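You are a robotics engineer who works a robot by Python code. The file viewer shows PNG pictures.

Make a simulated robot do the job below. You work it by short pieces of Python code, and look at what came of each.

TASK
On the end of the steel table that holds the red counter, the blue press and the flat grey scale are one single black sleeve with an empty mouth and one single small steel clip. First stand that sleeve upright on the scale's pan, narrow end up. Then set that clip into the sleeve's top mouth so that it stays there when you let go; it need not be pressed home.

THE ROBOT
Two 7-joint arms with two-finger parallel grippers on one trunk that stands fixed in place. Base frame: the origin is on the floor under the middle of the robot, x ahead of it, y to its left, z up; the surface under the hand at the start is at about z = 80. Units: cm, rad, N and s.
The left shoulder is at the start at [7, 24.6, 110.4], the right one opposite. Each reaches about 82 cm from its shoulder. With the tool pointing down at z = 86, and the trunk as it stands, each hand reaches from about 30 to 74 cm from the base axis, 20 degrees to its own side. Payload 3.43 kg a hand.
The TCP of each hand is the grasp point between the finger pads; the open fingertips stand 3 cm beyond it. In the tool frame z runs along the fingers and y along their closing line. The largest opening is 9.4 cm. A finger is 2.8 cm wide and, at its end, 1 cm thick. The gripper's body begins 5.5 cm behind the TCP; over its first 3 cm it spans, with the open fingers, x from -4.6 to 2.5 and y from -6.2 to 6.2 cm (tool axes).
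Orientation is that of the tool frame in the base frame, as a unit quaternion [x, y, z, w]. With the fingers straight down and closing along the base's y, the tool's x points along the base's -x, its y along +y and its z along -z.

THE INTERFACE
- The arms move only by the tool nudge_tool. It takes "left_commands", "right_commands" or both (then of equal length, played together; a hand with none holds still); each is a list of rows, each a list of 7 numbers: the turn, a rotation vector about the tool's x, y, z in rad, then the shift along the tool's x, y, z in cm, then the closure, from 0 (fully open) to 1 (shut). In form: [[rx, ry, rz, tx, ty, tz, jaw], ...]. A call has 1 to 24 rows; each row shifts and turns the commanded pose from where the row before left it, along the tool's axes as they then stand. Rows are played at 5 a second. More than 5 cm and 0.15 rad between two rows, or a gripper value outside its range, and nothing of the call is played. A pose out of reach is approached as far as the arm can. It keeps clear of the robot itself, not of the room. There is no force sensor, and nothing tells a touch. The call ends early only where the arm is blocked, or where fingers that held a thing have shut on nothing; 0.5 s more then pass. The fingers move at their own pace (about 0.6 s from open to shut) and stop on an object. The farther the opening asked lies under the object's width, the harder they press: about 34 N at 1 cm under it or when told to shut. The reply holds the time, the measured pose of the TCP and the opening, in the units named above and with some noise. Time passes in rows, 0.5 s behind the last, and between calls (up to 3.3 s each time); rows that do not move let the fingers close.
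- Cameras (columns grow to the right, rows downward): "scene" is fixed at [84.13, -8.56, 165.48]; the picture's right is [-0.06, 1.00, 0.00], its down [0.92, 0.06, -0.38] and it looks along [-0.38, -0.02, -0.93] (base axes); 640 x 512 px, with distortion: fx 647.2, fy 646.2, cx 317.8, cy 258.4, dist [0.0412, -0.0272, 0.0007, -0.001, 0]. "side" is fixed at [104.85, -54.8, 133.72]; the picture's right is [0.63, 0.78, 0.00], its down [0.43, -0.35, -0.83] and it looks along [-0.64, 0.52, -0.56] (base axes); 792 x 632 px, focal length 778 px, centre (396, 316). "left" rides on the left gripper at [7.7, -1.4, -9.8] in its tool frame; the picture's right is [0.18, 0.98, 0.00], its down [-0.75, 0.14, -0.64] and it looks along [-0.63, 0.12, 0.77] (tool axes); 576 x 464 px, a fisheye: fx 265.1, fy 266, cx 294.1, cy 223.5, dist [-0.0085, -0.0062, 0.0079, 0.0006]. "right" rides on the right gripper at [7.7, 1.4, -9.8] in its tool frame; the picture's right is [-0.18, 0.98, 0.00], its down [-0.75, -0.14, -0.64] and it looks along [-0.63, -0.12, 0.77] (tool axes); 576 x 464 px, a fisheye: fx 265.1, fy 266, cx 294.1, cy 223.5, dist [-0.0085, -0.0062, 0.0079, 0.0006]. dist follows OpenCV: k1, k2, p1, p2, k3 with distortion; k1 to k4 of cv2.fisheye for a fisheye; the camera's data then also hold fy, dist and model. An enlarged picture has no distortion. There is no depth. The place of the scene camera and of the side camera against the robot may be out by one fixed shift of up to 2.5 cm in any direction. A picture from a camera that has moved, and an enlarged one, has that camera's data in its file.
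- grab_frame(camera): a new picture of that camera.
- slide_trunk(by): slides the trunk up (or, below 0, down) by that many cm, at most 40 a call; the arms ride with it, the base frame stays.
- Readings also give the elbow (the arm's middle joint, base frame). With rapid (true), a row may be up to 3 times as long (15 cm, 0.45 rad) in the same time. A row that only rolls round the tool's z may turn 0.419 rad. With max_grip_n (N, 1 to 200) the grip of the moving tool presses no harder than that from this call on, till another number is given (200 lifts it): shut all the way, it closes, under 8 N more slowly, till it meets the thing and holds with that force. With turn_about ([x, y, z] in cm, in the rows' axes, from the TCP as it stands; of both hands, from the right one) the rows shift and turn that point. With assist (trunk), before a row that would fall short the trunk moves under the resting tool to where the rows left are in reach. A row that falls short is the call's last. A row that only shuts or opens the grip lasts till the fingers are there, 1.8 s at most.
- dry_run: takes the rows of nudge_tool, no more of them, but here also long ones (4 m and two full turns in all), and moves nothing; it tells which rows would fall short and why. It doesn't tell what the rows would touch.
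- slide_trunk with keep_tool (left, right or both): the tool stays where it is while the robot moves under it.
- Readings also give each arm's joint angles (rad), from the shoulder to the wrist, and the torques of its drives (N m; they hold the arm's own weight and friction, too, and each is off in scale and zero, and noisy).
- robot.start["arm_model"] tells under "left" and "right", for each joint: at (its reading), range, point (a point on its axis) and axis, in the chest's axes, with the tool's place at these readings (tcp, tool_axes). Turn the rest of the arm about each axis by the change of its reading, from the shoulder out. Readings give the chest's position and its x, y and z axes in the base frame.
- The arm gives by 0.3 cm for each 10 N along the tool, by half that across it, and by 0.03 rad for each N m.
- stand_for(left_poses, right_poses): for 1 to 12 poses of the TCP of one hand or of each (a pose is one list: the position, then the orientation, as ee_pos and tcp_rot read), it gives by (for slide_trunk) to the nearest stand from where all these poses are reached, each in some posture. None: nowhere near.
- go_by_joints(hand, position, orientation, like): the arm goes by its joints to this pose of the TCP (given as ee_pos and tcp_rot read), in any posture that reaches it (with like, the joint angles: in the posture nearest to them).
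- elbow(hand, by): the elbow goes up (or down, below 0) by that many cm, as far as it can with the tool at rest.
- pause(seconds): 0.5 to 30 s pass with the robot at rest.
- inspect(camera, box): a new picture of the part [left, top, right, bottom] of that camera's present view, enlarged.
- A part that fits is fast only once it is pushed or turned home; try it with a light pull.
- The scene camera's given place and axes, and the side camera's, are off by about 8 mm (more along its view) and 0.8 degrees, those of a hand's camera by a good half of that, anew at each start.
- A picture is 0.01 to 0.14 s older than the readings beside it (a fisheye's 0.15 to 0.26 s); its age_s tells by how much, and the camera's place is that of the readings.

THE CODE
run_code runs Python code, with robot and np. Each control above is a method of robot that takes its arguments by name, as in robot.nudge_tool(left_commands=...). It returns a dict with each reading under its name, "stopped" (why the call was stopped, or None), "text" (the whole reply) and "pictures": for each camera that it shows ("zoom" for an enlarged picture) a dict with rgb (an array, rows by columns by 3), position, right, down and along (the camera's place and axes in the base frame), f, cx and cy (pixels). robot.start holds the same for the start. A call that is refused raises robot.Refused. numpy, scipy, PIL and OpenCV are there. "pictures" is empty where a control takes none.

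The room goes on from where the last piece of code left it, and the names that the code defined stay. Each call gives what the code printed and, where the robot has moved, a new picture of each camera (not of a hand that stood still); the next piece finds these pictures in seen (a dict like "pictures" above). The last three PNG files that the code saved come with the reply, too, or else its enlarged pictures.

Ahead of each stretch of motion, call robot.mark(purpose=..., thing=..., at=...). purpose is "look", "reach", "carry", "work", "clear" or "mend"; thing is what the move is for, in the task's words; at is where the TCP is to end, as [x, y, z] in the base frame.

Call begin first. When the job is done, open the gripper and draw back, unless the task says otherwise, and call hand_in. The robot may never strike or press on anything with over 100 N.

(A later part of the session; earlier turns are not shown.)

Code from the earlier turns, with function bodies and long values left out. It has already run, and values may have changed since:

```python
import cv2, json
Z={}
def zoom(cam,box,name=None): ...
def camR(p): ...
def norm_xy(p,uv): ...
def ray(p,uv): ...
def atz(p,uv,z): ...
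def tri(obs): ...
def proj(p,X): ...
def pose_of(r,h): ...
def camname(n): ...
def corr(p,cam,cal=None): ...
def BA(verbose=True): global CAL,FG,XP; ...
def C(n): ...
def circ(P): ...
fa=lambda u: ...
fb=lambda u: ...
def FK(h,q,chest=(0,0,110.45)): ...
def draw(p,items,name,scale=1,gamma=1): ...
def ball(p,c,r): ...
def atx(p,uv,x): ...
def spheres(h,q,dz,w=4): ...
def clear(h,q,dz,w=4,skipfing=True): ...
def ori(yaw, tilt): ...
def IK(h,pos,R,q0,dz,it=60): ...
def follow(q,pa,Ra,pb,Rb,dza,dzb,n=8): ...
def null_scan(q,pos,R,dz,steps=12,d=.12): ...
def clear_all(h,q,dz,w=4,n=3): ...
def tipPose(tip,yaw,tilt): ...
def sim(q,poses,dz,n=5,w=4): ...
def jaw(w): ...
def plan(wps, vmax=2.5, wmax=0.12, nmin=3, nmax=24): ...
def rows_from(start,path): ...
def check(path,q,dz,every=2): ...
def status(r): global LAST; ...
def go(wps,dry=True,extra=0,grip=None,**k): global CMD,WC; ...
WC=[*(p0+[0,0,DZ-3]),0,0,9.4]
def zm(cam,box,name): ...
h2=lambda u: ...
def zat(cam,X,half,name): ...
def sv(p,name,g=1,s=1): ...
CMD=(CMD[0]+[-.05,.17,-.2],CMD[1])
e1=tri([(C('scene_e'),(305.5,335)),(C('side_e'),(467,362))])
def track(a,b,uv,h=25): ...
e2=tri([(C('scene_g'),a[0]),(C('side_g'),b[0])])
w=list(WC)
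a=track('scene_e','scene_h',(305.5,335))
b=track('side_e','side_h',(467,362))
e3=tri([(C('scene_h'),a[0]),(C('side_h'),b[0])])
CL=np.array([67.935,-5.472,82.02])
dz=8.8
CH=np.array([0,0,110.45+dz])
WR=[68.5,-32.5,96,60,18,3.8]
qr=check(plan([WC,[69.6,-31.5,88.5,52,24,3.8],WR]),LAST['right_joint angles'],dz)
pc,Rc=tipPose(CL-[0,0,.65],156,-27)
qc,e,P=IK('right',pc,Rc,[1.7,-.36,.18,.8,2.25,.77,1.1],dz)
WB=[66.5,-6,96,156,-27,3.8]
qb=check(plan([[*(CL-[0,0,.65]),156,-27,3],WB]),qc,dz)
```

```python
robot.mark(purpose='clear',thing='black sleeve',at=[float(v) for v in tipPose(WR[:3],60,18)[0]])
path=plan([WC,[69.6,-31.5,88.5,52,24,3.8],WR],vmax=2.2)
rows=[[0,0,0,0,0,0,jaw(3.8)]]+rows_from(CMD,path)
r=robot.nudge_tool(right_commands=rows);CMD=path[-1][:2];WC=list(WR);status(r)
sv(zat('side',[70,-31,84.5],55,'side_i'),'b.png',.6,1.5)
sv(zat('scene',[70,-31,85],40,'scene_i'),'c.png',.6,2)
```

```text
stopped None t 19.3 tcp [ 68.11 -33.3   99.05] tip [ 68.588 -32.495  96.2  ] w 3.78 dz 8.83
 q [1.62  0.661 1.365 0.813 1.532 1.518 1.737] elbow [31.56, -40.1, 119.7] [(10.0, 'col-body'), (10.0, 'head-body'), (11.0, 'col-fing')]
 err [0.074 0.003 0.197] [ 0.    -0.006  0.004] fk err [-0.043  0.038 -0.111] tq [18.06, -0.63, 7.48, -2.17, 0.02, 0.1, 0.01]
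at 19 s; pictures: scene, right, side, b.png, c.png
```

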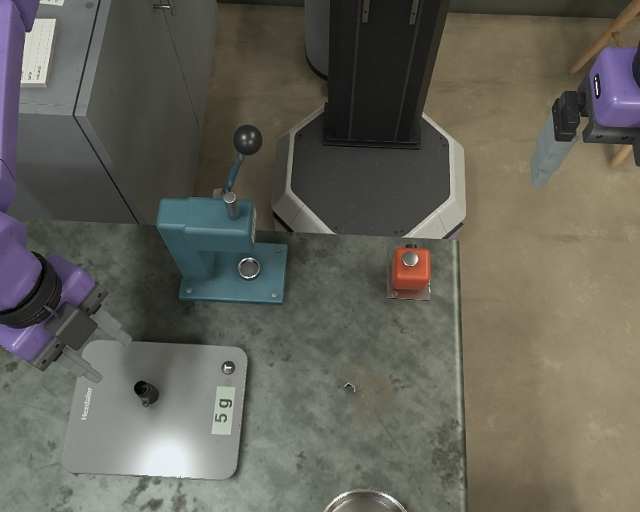

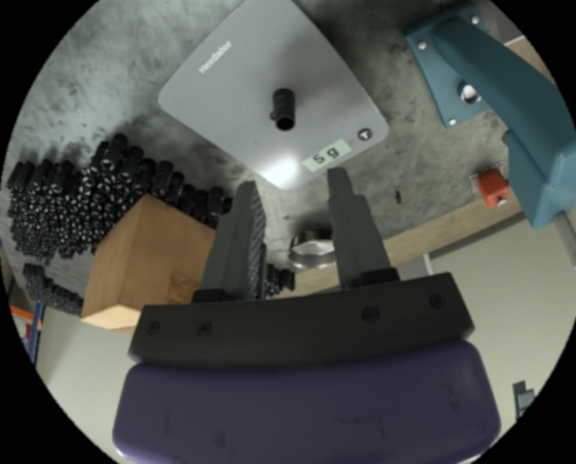

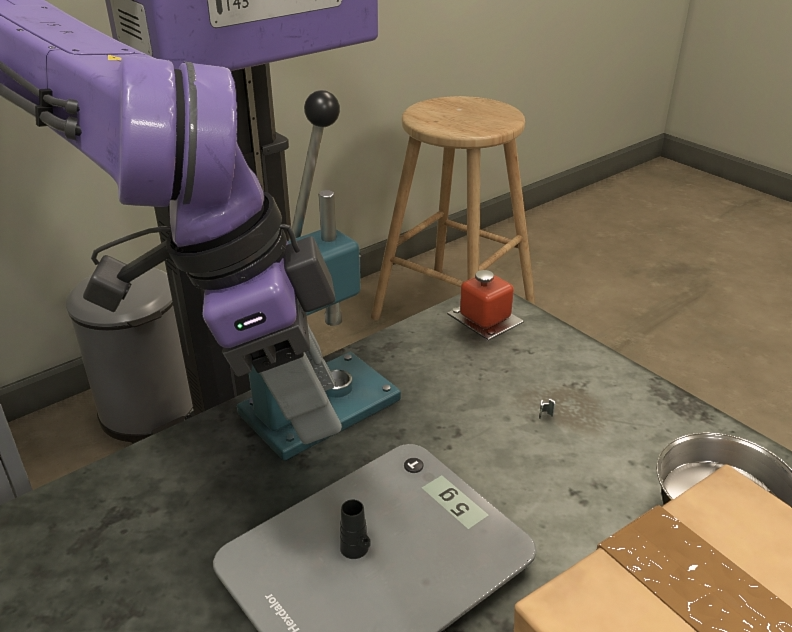

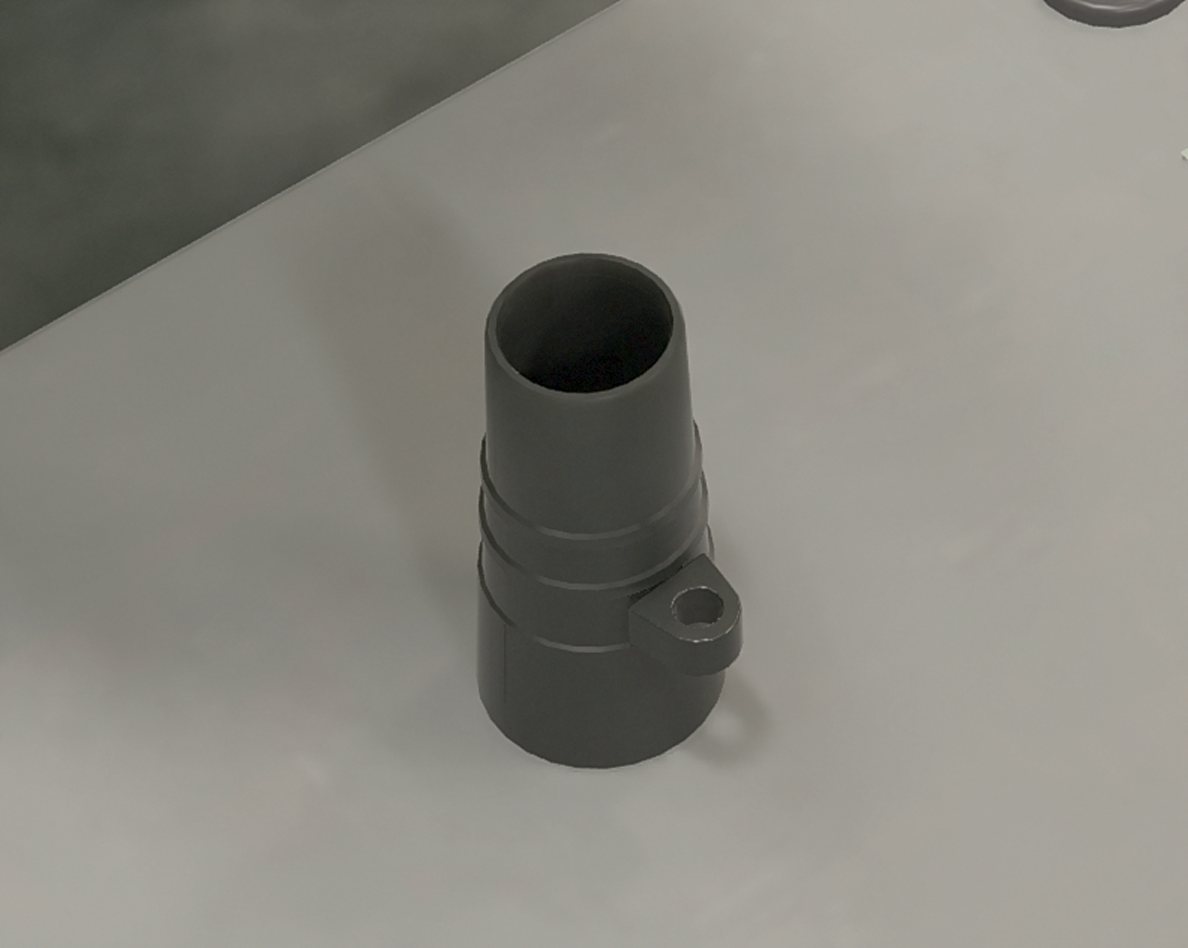

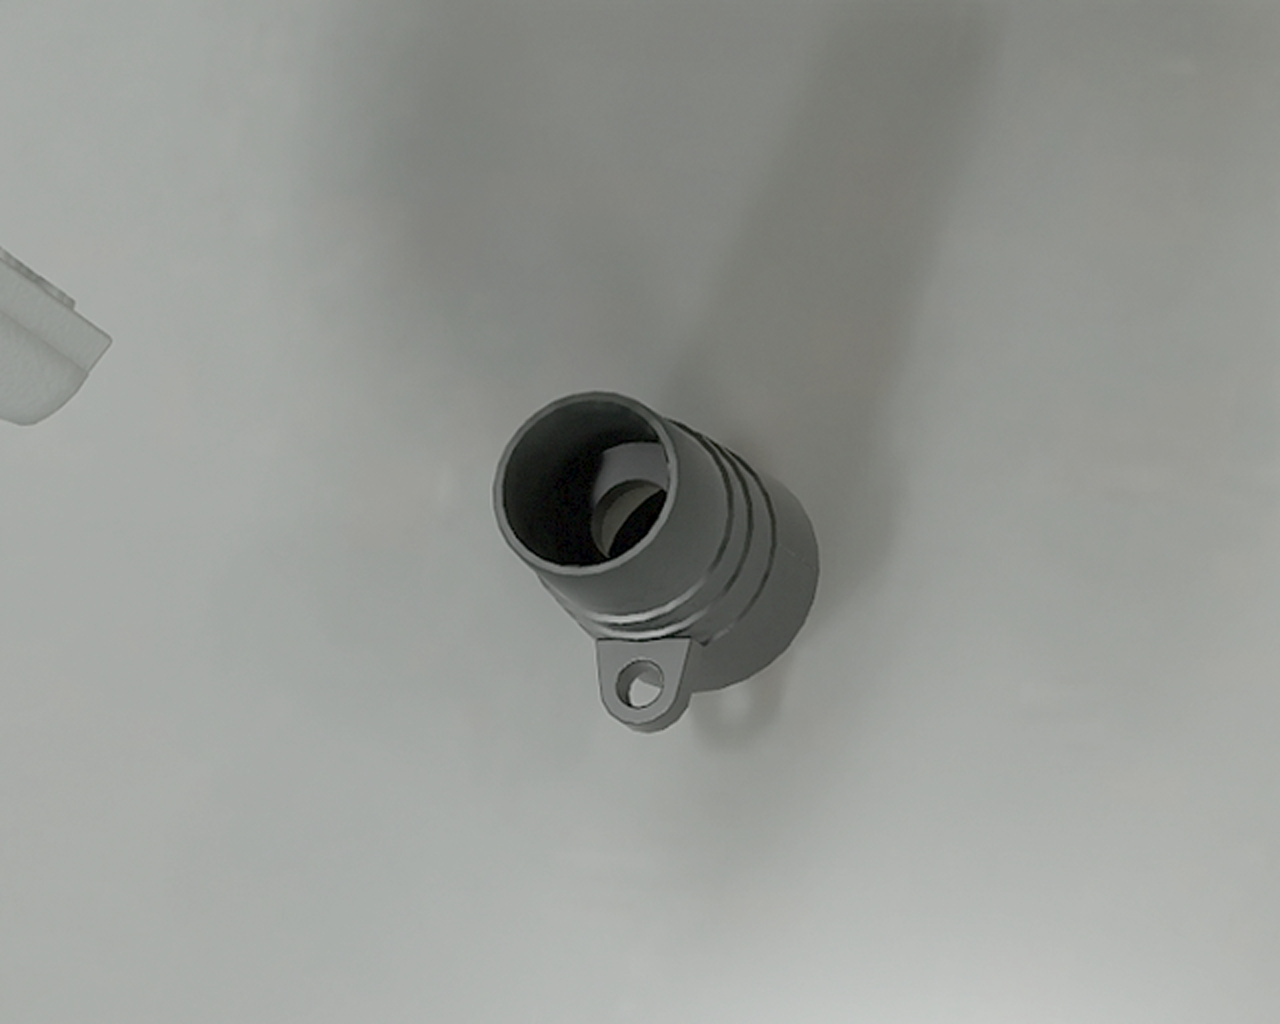

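```python
ST=tri([(C('scene_i'),h2((586,483.5))),(C('side_i'),(585/1.5-.17,327/1.5-.17))]);print(ST);ST=ST[0]
zat('right',ST,50,'right_i')
WB=[66.9,-5.3,93,156,-27,3.8]
qb=qc.copy()
for p_,R_,w_ in plan([[*(CL-[0,0,.65]),156,-27,3],WB]): qb,e,P=IK('right',p_,R_,qb,dz)
qr=np.array(LAST['right_joint angles'])
cl=min(clear_all('right',qr+(qb-qr)*s,dz,3.8)[0] for s in np.linspace(0,1,21));print(qb,cl)
if cl[0]>3.5:
    robot.mark(purpose='reach',thing='small steel clip',at=[float(v) for v in pc])
    pb,Rb=tipPose(WB[:3],156,-27)
    r=robot.go_by_joints(hand='right',position=[float(v) for v in pb],orientation=[float(v) for v in Rb.as_quat()],like=[float(v) for v in qb])
    CMD=(pb,Rb);WC=list(WB);status(r)
    check(plan([WC,[*(CL-[0,0,.65]),156,-27,3]]),r['right_joint angles'],dz)
```

```text
(array([ 70.112, -31.108,  86.636]), [0.03, 0.03])
[ 2.077 -0.345  0.259  1.103  2.276  0.833  1.062] (4.1, 'ball-fore')
stopped None t 21.5 tcp [65.75 -4.73 95.65] tip [67.001 -5.27  92.977] w 3.78 dz 9.02
 q [ 2.063 -0.318  0.297  1.101  2.206  0.843  1.093] elbow [32.23, -14.86, 129.96] [(8.7, 'ball-fore'), (9.8, 'rod-fore'), (10.9, 'head-body')]
 err [ 0.094  0.016 -0.023] [ 0.004 -0.002  0.001] fk err [-0.053  0.081  0.022] tq [16.78, 2.29, 1.48, -8.05, -0.51, -0.19, 0.04]
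0 [65.7 -4.8 95. ]  [ 2.05 -0.32  0.29  1.09  2.2   0.84  1.09] [(8.3, 'ball-fore'), (9.4, 'rod-fore'), (10.7, 'head-body')]
2 [66.  -4.8 91.8]  [ 1.96 -0.34  0.26  1.04  2.19  0.81  1.12] [(6.8, 'ball-fore'), (7.9, 'rod-fore'), (8.4, 'table-fing')]
4 [66.3 -4.9 87.9]  [ 1.84 -0.35  0.22  0.94  2.17  0.79  1.14] [(4.5, 'table-fing'), (5.1, 'ball-fore'), (6.1, 'rod-fore')]
6 [66.6 -4.9 84.7]  [ 1.73 -0.36  0.19  0.84  2.16  0.78  1.15] [(1.3, 'table-fing'), (3.8, 'ball-fore'), (4.5, 'counter-fbox')]
7 [66.7 -4.9 84. ]  [ 1.7  -0.36  0.18  0.82  2.16  0.78  1.14] [(0.7, 'table-fing'), (3.6, 'ball-fore'), (4.3, 'counter-fbox')]
at 21 s; pictures: scene, right, side, 072_zoom.png
```

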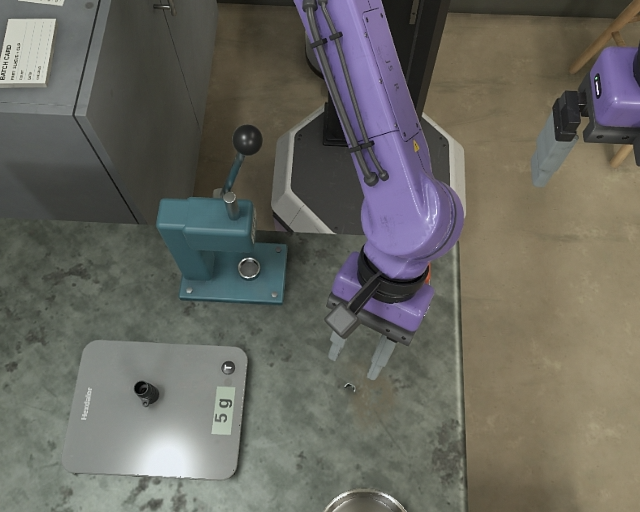

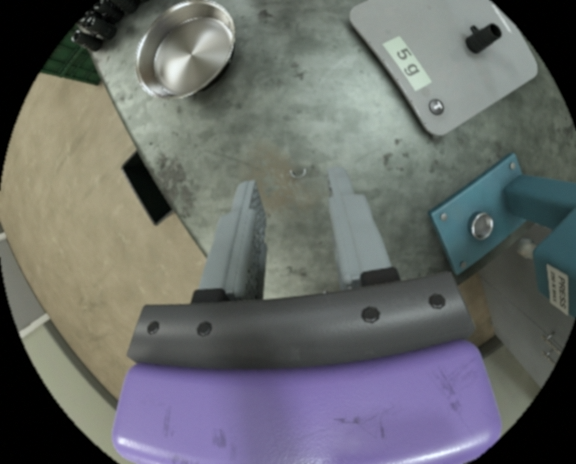

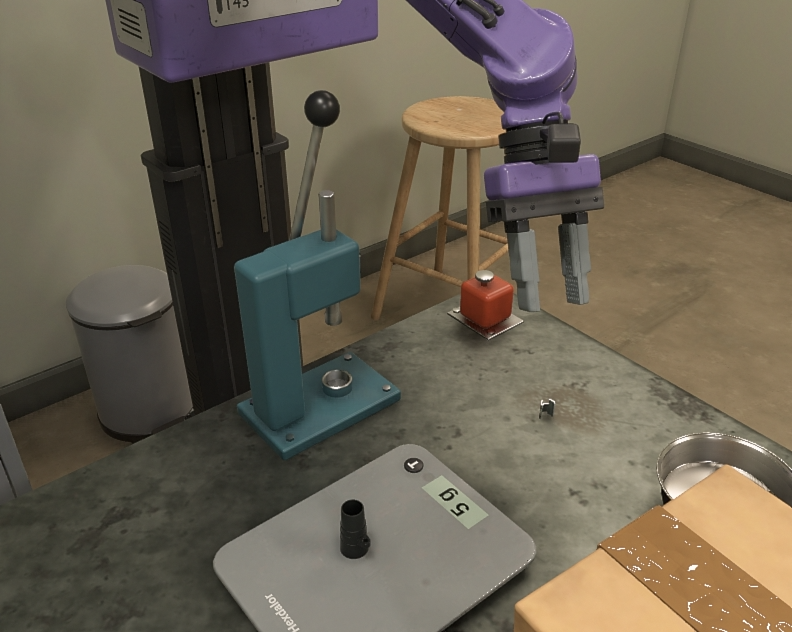

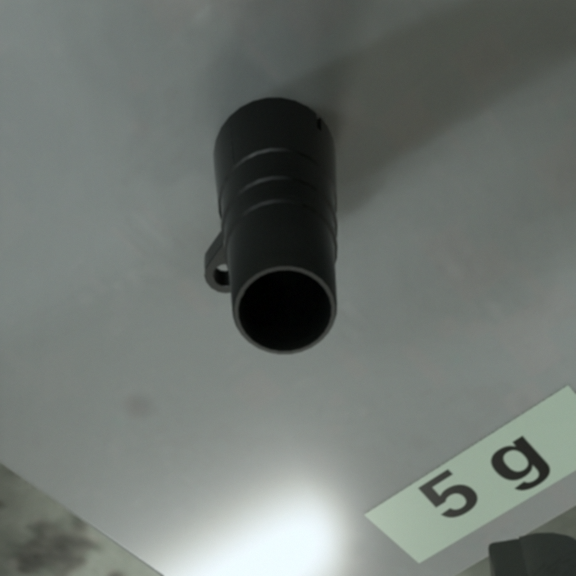

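```python
LOG=[]
r=go([[*(CL+[-.05,.02,.9]),156,-27,2.8]],vmax=1.8)
sv(zat('right',CL,55,'right_j'),'a.png',.8,2)
sv(zat('side',CL+[0,0,.5],40,'side_j'),'b.png',.7,1.5)
sv(zat('scene',CL+[0,0,.5],36,'scene_j'),'c.png',.7,2)
```

```text
stopped None t 23.7 tcp [66.64 -4.84 85.53] tip [67.872 -5.391 82.85 ] w 2.87 dz 9.0
 q [ 1.714 -0.248  0.408  0.859  1.843  0.88   1.203] elbow [35.1, -16.6, 120.88] [(2.1, 'table-fing'), (2.3, 'ball-fore'), (3.4, 'rod-fore')]
 err [-0.001  0.058 -0.063] [ 0.003  0.004 -0.004] fk err [-0.058 -0.097 -0.01 ] tq [17.43, -0.32, 3.07, -7.61, -0.54, -0.15, 0.04]
at 24 s; pictures: scene, right, side, a.png, b.png, c.png
```

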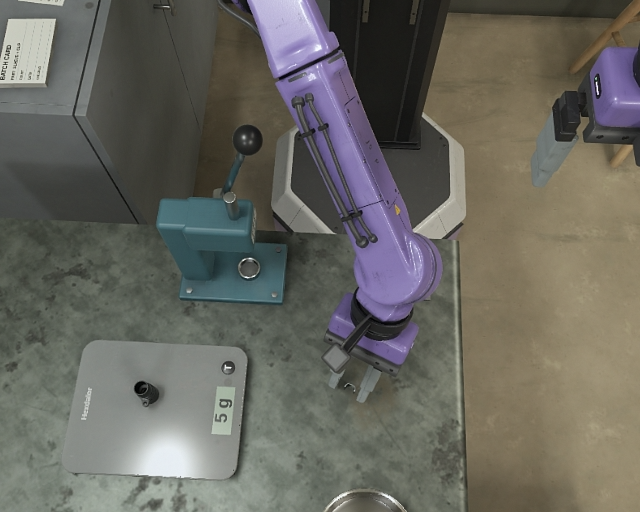

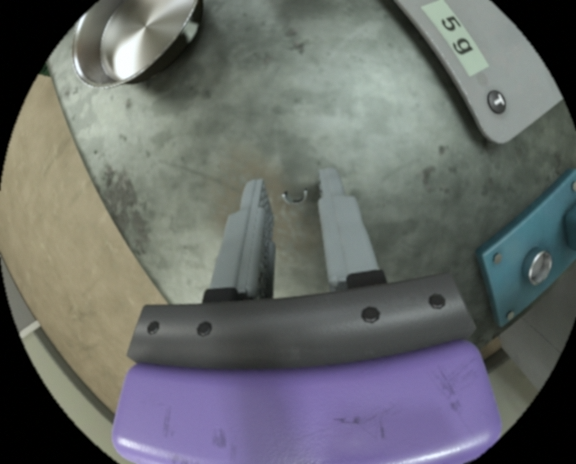

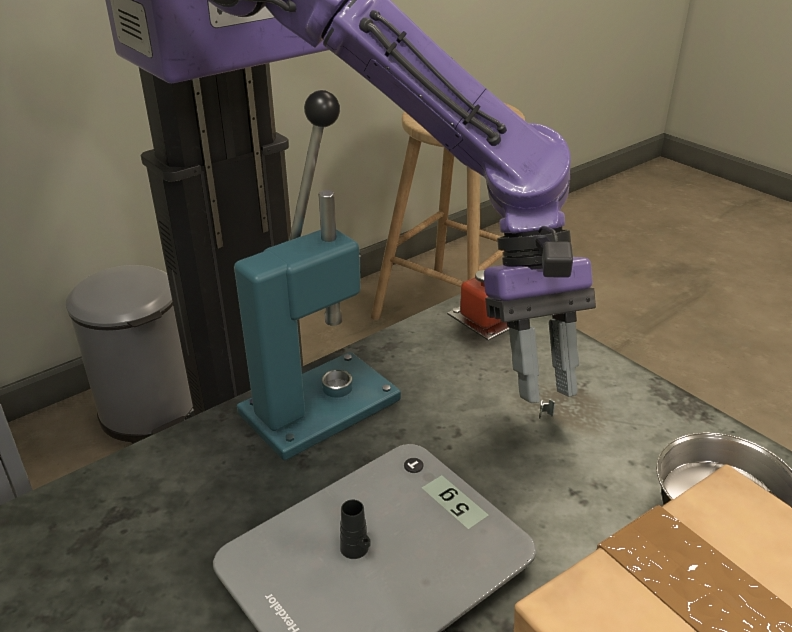

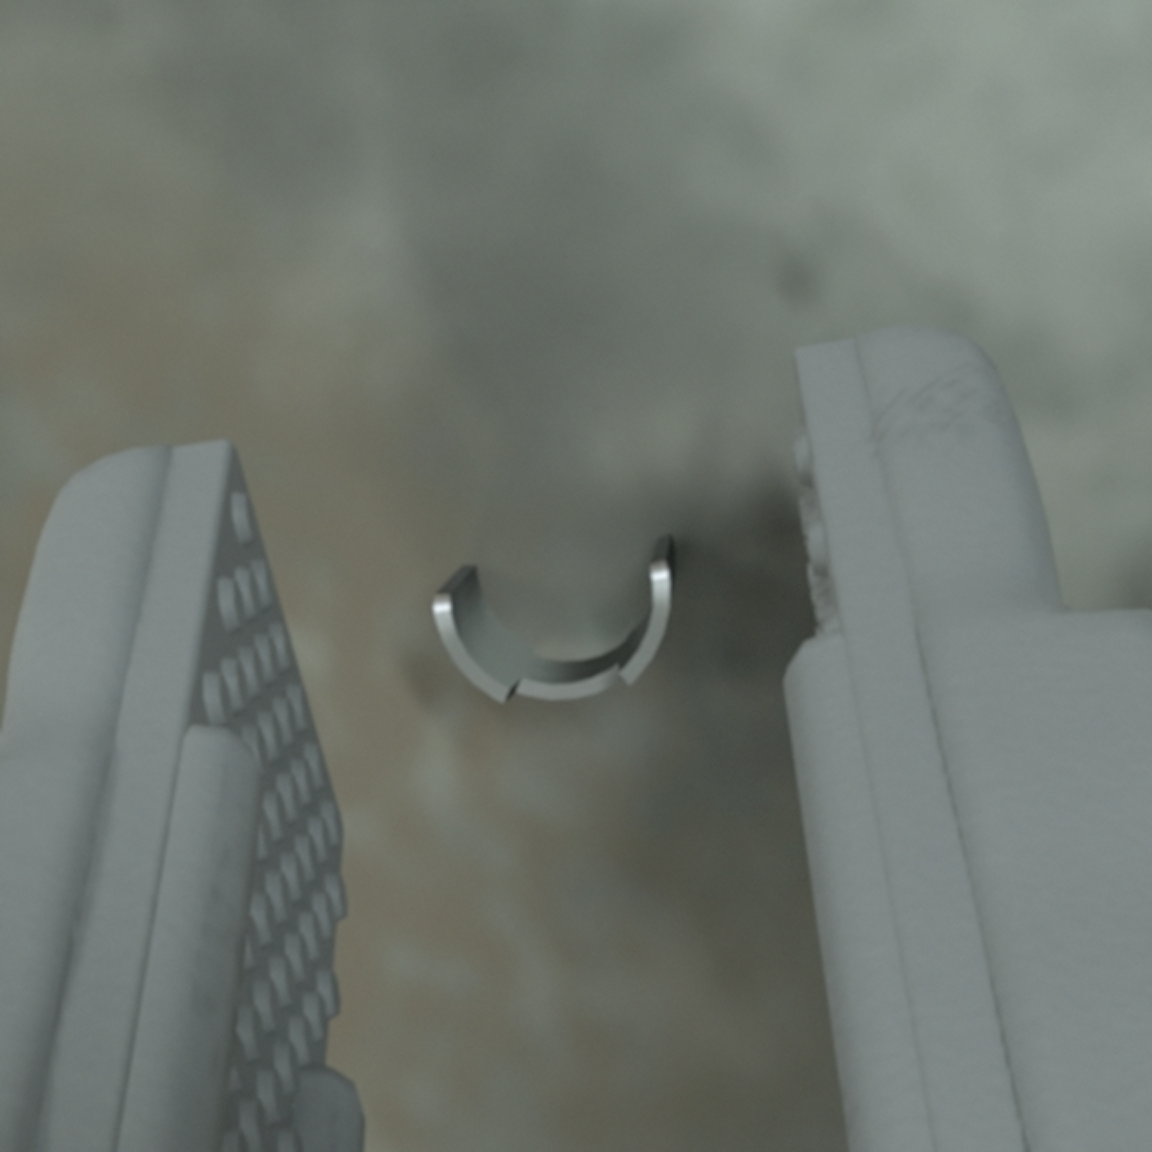

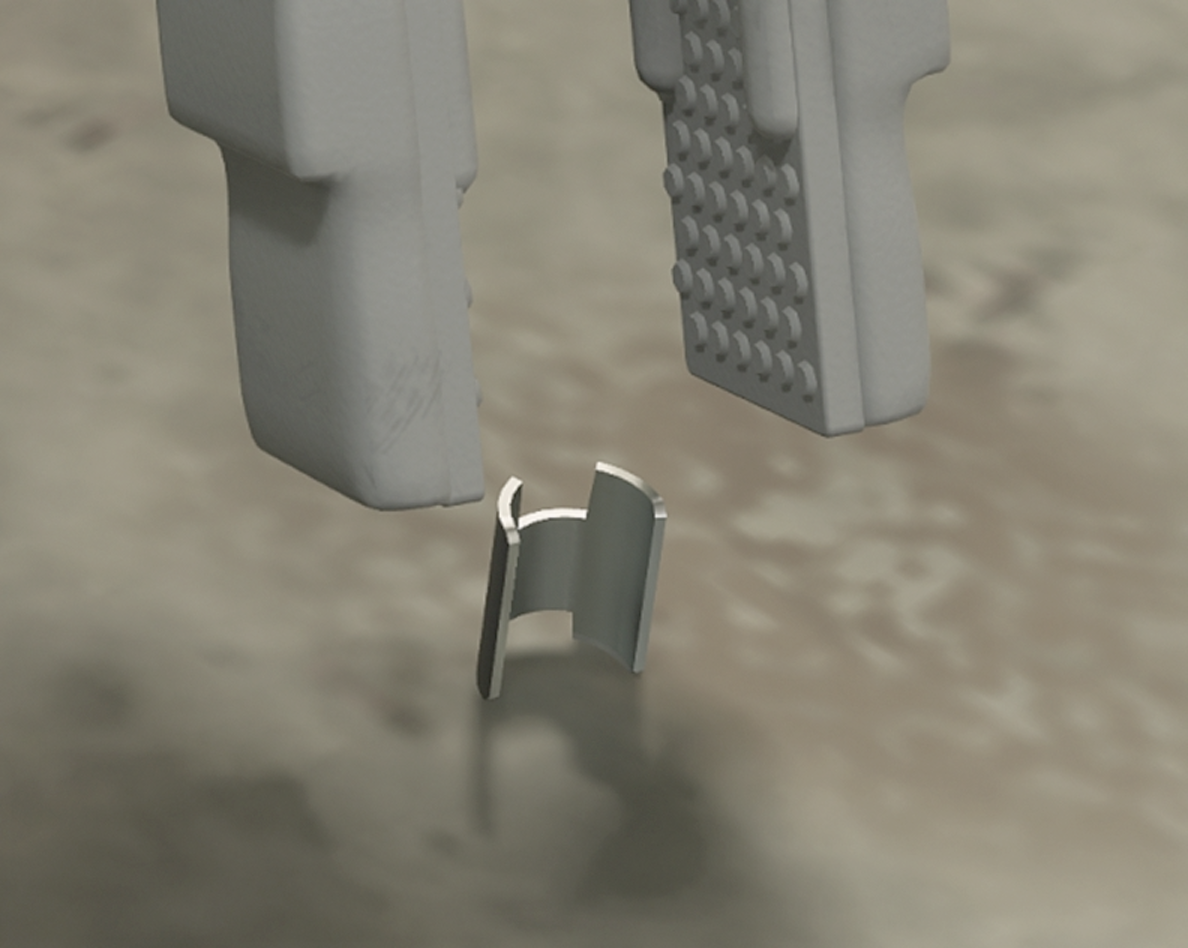

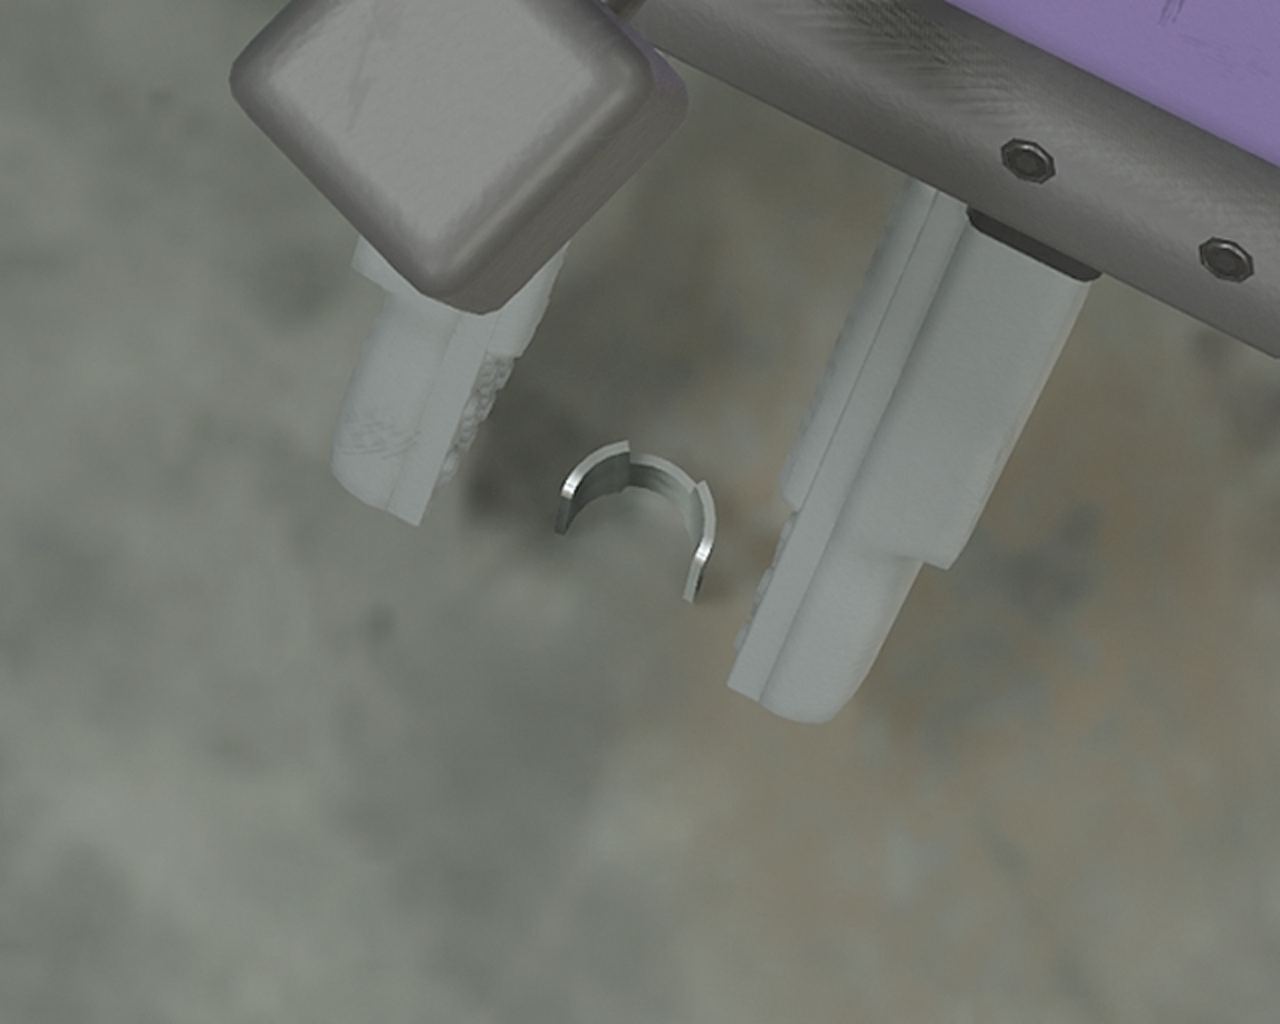

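```python
h15=lambda u:((u[0]+.5)/1.5-.5,(u[1]+.5)/1.5-.5)
f1=tri([(C('scene_j'),h2((418,526))),(C('side_j'),h15((484,498)))]);f2=tri([(C('scene_j'),h2((727,685))),(C('side_j'),h15((826,435)))])
print(f1,f2,np.linalg.norm(f1[0]-f2[0]))
Rn=pose_of(LAST,'right')[1]
tipv=(f1[0]+f2[0])/2-Rn.apply([1.33,0,0]);print('tip by vision',tipv,'closing az',np.degrees(np.arctan2(*(f2[0]-f1[0])[[1,0]])))
p=C('scene_cl');zc=tri([(p,fa((489,144))),(C('side_cl'),fb((262,134)))])[0][2]-.015
cc=circ([atz(p,fa(u),zc) for u in [(489,144),(400,165),(310,218),(220,328),(824,314),(860,410),(869,500),(856,590),(835,638)]]);print(cc,zc)
CL=np.r_[cc[0],zc]
d=CL+[0,0,-.72]-tipv;print('move',d)
if np.linalg.norm(d[:2])<.4 and -2<d[2]<-1.1:
    r=go([[*(np.array(WC[:3])+d),156,-27,2.8]],nmin=3,nmax=3)
    sv(zat('right',CL,55,'right_k'),'a.png',.8,2)
    sv(zat('side',[67.935,-5.472,82.52],40,'side_k'),'b.png',.7,1.5)
    sv(zat('scene',[67.935,-5.472,82.52],36,'scene_k'),'c.png',.7,2)
```

```text
(array([68.411, -7.468, 83.601]), [0.0, 0.0]) (array([69.655, -4.671, 83.6  ]), [0.01, 0.01]) 3.061066826072104
tip by vision [67.949 -5.582 83.002] closing az 66.02356725215824
(array([67.927, -5.469]), np.float64(0.718651496714492), array([-0.001, -0.001, -0.002,  0.003,  0.004, -0.001, -0.002,  0.002, -0.002])) 82.0320067057791
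move [-0.023  0.113 -1.69 ]
stopped None t 24.9 tcp [66.54 -4.91 83.72] tip [67.77  -5.466 81.041] w 2.87 dz 9.0
 q [ 1.658 -0.258  0.4    0.808  1.831  0.874  1.206] elbow [34.78, -16.36, 119.36] [(0.4, 'table-fing'), (1.9, 'ball-fore'), (3.0, 'rod-fore')]
 err [-0.078 -0.125 -0.183] [ 0.001  0.004 -0.004] fk err [-0.019  0.104  0.092] tq [17.11, -0.73, 3.19, -7.73, -0.44, -0.04, -0.02]
at 25 s; pictures: scene, right, side, a.png, b.png, c.png
```

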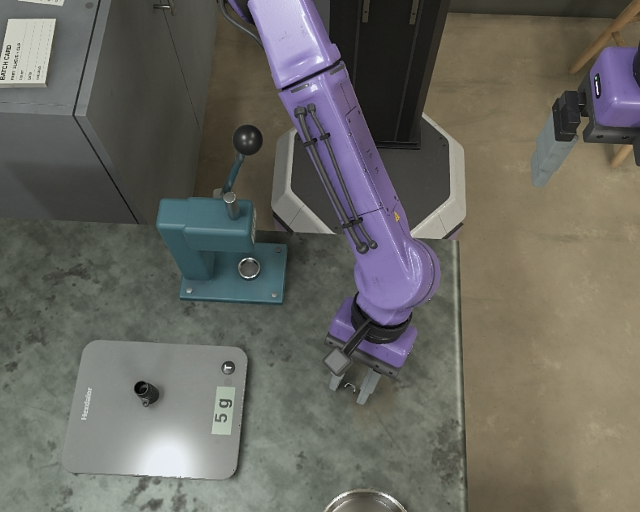

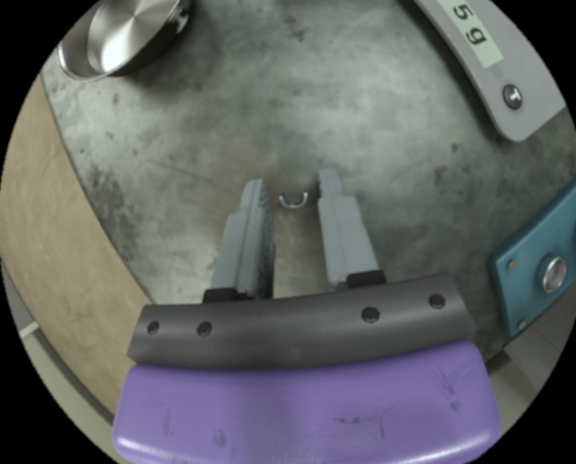

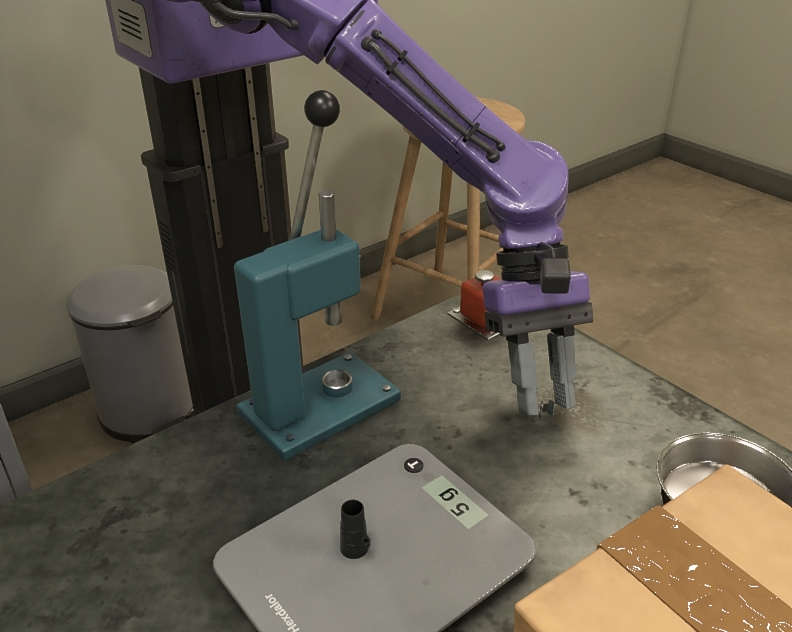

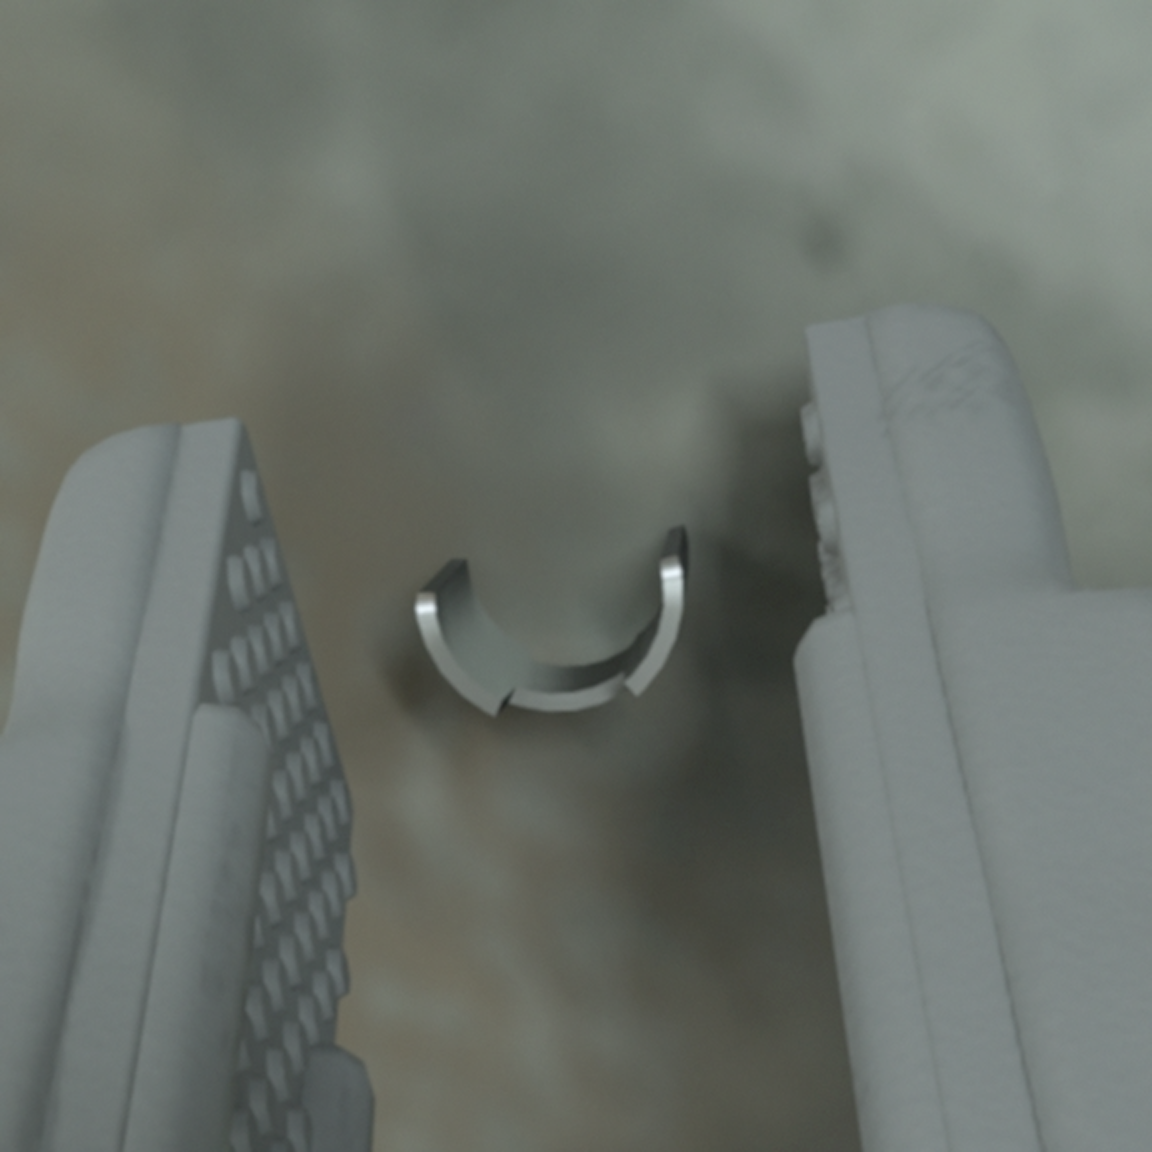

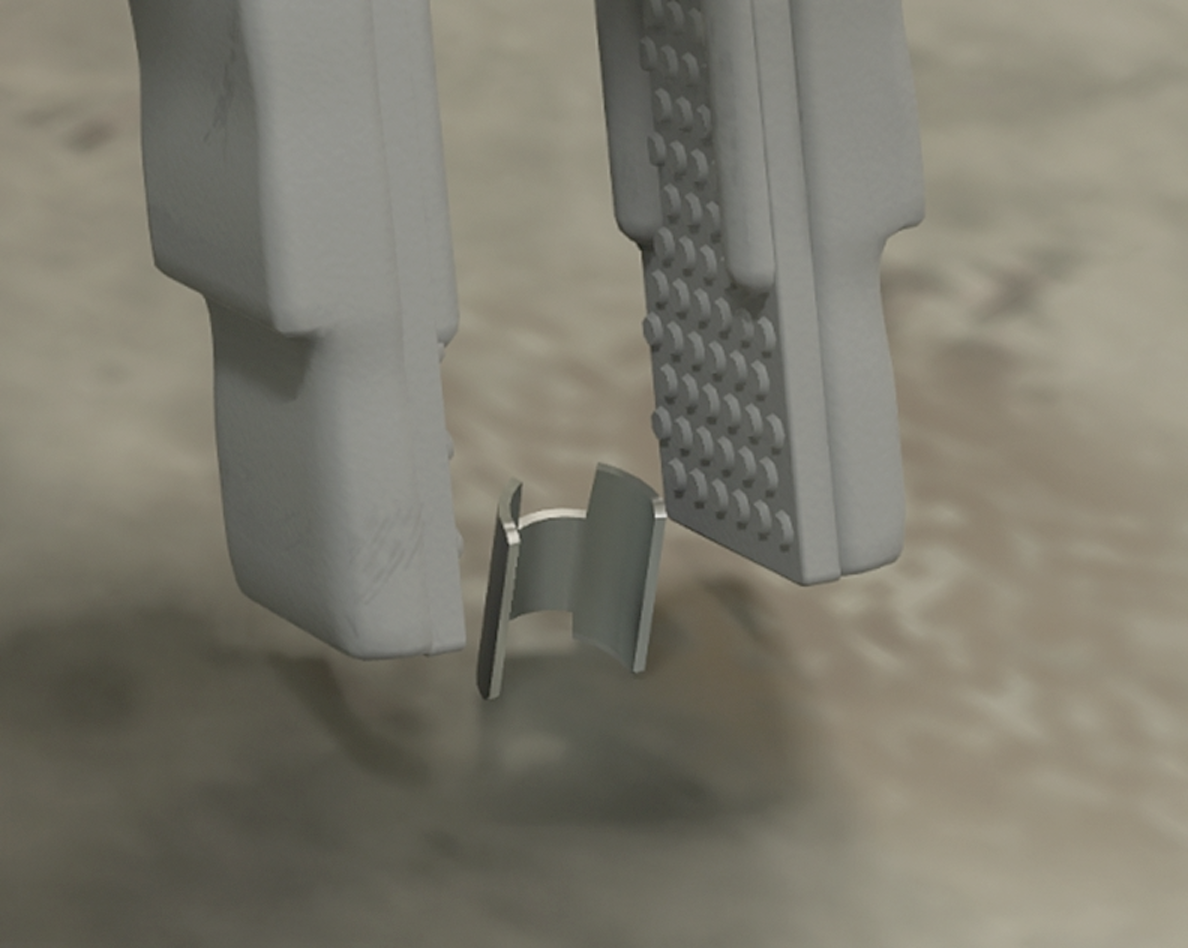

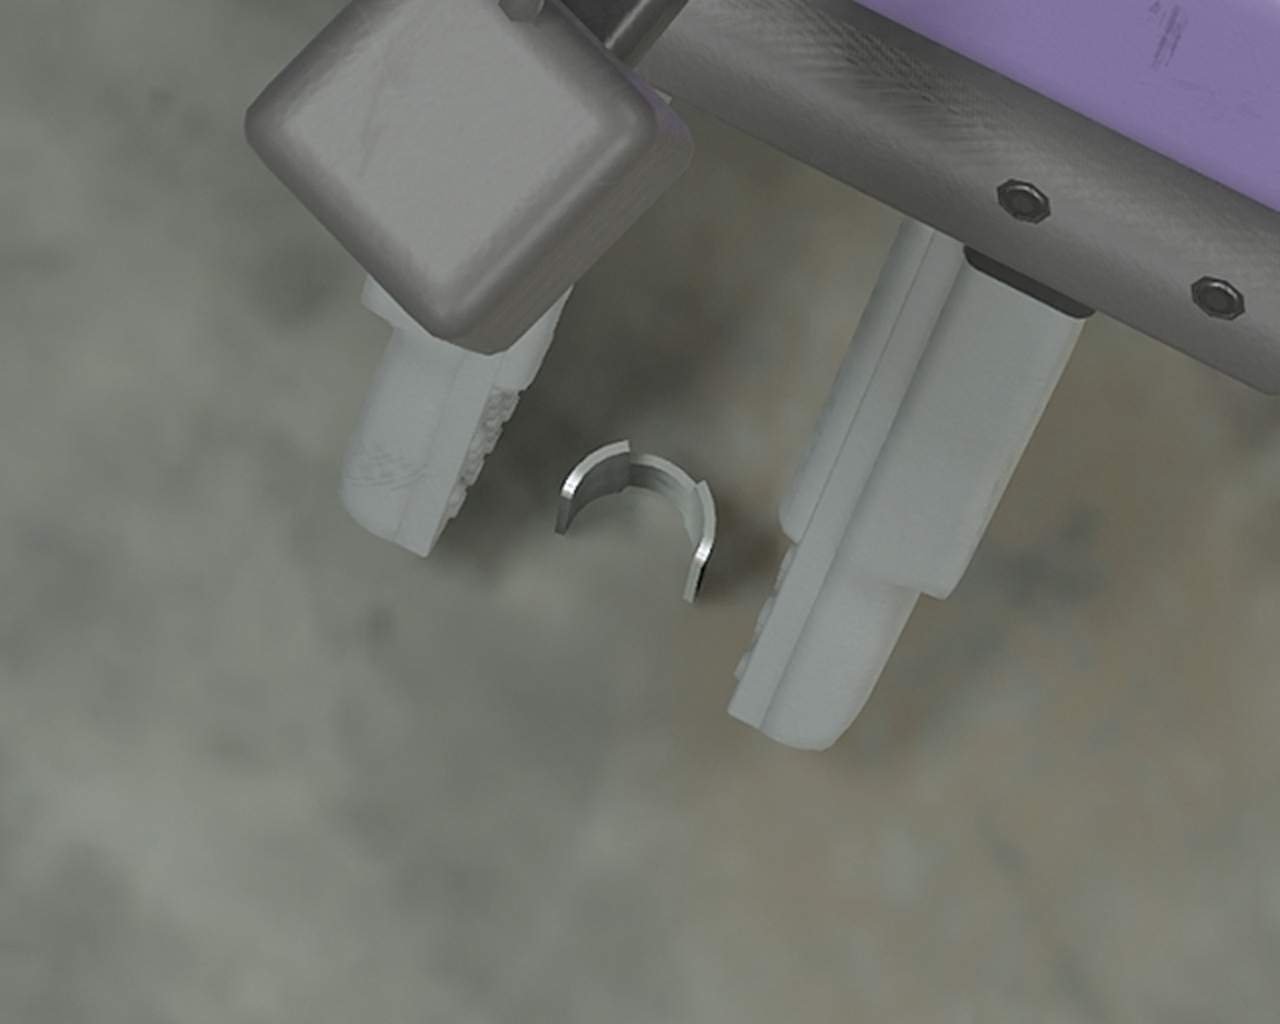

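```python
def tipvis(a,b):
    g1=tri([(C(a),track('scene_j',a,h2((418,526)),12)[0]),(C(b),track('side_j',b,h15((484,498)),8)[0])])
    g2=tri([(C(a),track('scene_j',a,h2((727,685)),12)[0]),(C(b),track('side_j',b,h15((826,435)),20)[0])])
    print(g1,g2);return (g1[0]+g2[0])/2-Rn.apply([1.33,0,0])
g1=tri([(C('scene_k'),h2((427,557))),(C('side_k'),h15((465,647)))]);g2=tri([(C('scene_k'),h2((728,713))),(C('side_k'),h15((803,585)))])
tk=(g1[0]+g2[0])/2-Rn.apply([1.33,0,0]);print(g1,g2,tk,'moved',tk-tipv,'offset',tk-CL,'lateral',(tk-CL)@[np.cos(np.radians(66)),np.sin(np.radians(66)),0])
```

```text
(array([68.349, -7.365, 81.884]), [0.01, 0.01]) (array([69.601, -4.583, 81.885]), [0.01, 0.01]) [67.892 -5.487 81.286] moved [-0.058  0.095 -1.716] offset [-0.035 -0.018 -0.746] lateral -0.03052992313039286
at 25 s; pictures: none, as the robot has not moved
```

```python
r=robot.nudge_tool(right_commands=[[0,0,0,0,0,0,1]],max_grip_n=7);WC[5]=0;status(r)
sv(zat('right',CL,55,'right_l'),'a.png',.8,2)
sv(zat('side',[67.935,-5.472,82.52],40,'side_l'),'b.png',.7,1.5)
sv(zat('scene',[67.935,-5.472,82.52],36,'scene_l'),'c.png',.7,2)
```

```text
stopped None t 26.3 tcp [66.75 -4.74 83.74] tip [67.98  -5.296 81.061] w 1.34 dz 9.0
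 q [ 1.656 -0.258  0.401  0.799  1.833  0.878  1.199] elbow [34.79, -16.15, 119.21] [(0.6, 'table-fing'), (1.9, 'ball-fore'), (3.0, 'rod-fore')]
 err [ 0.132  0.045 -0.163] [ 0.001  0.004 -0.004] fk err [-0.055 -0.082  0.216] tq [17.1, -0.56, 3.23, -7.69, -0.47, -0.04, -0.02]
at 26 s; pictures: scene, right, side, a.png, b.png, c.png
```

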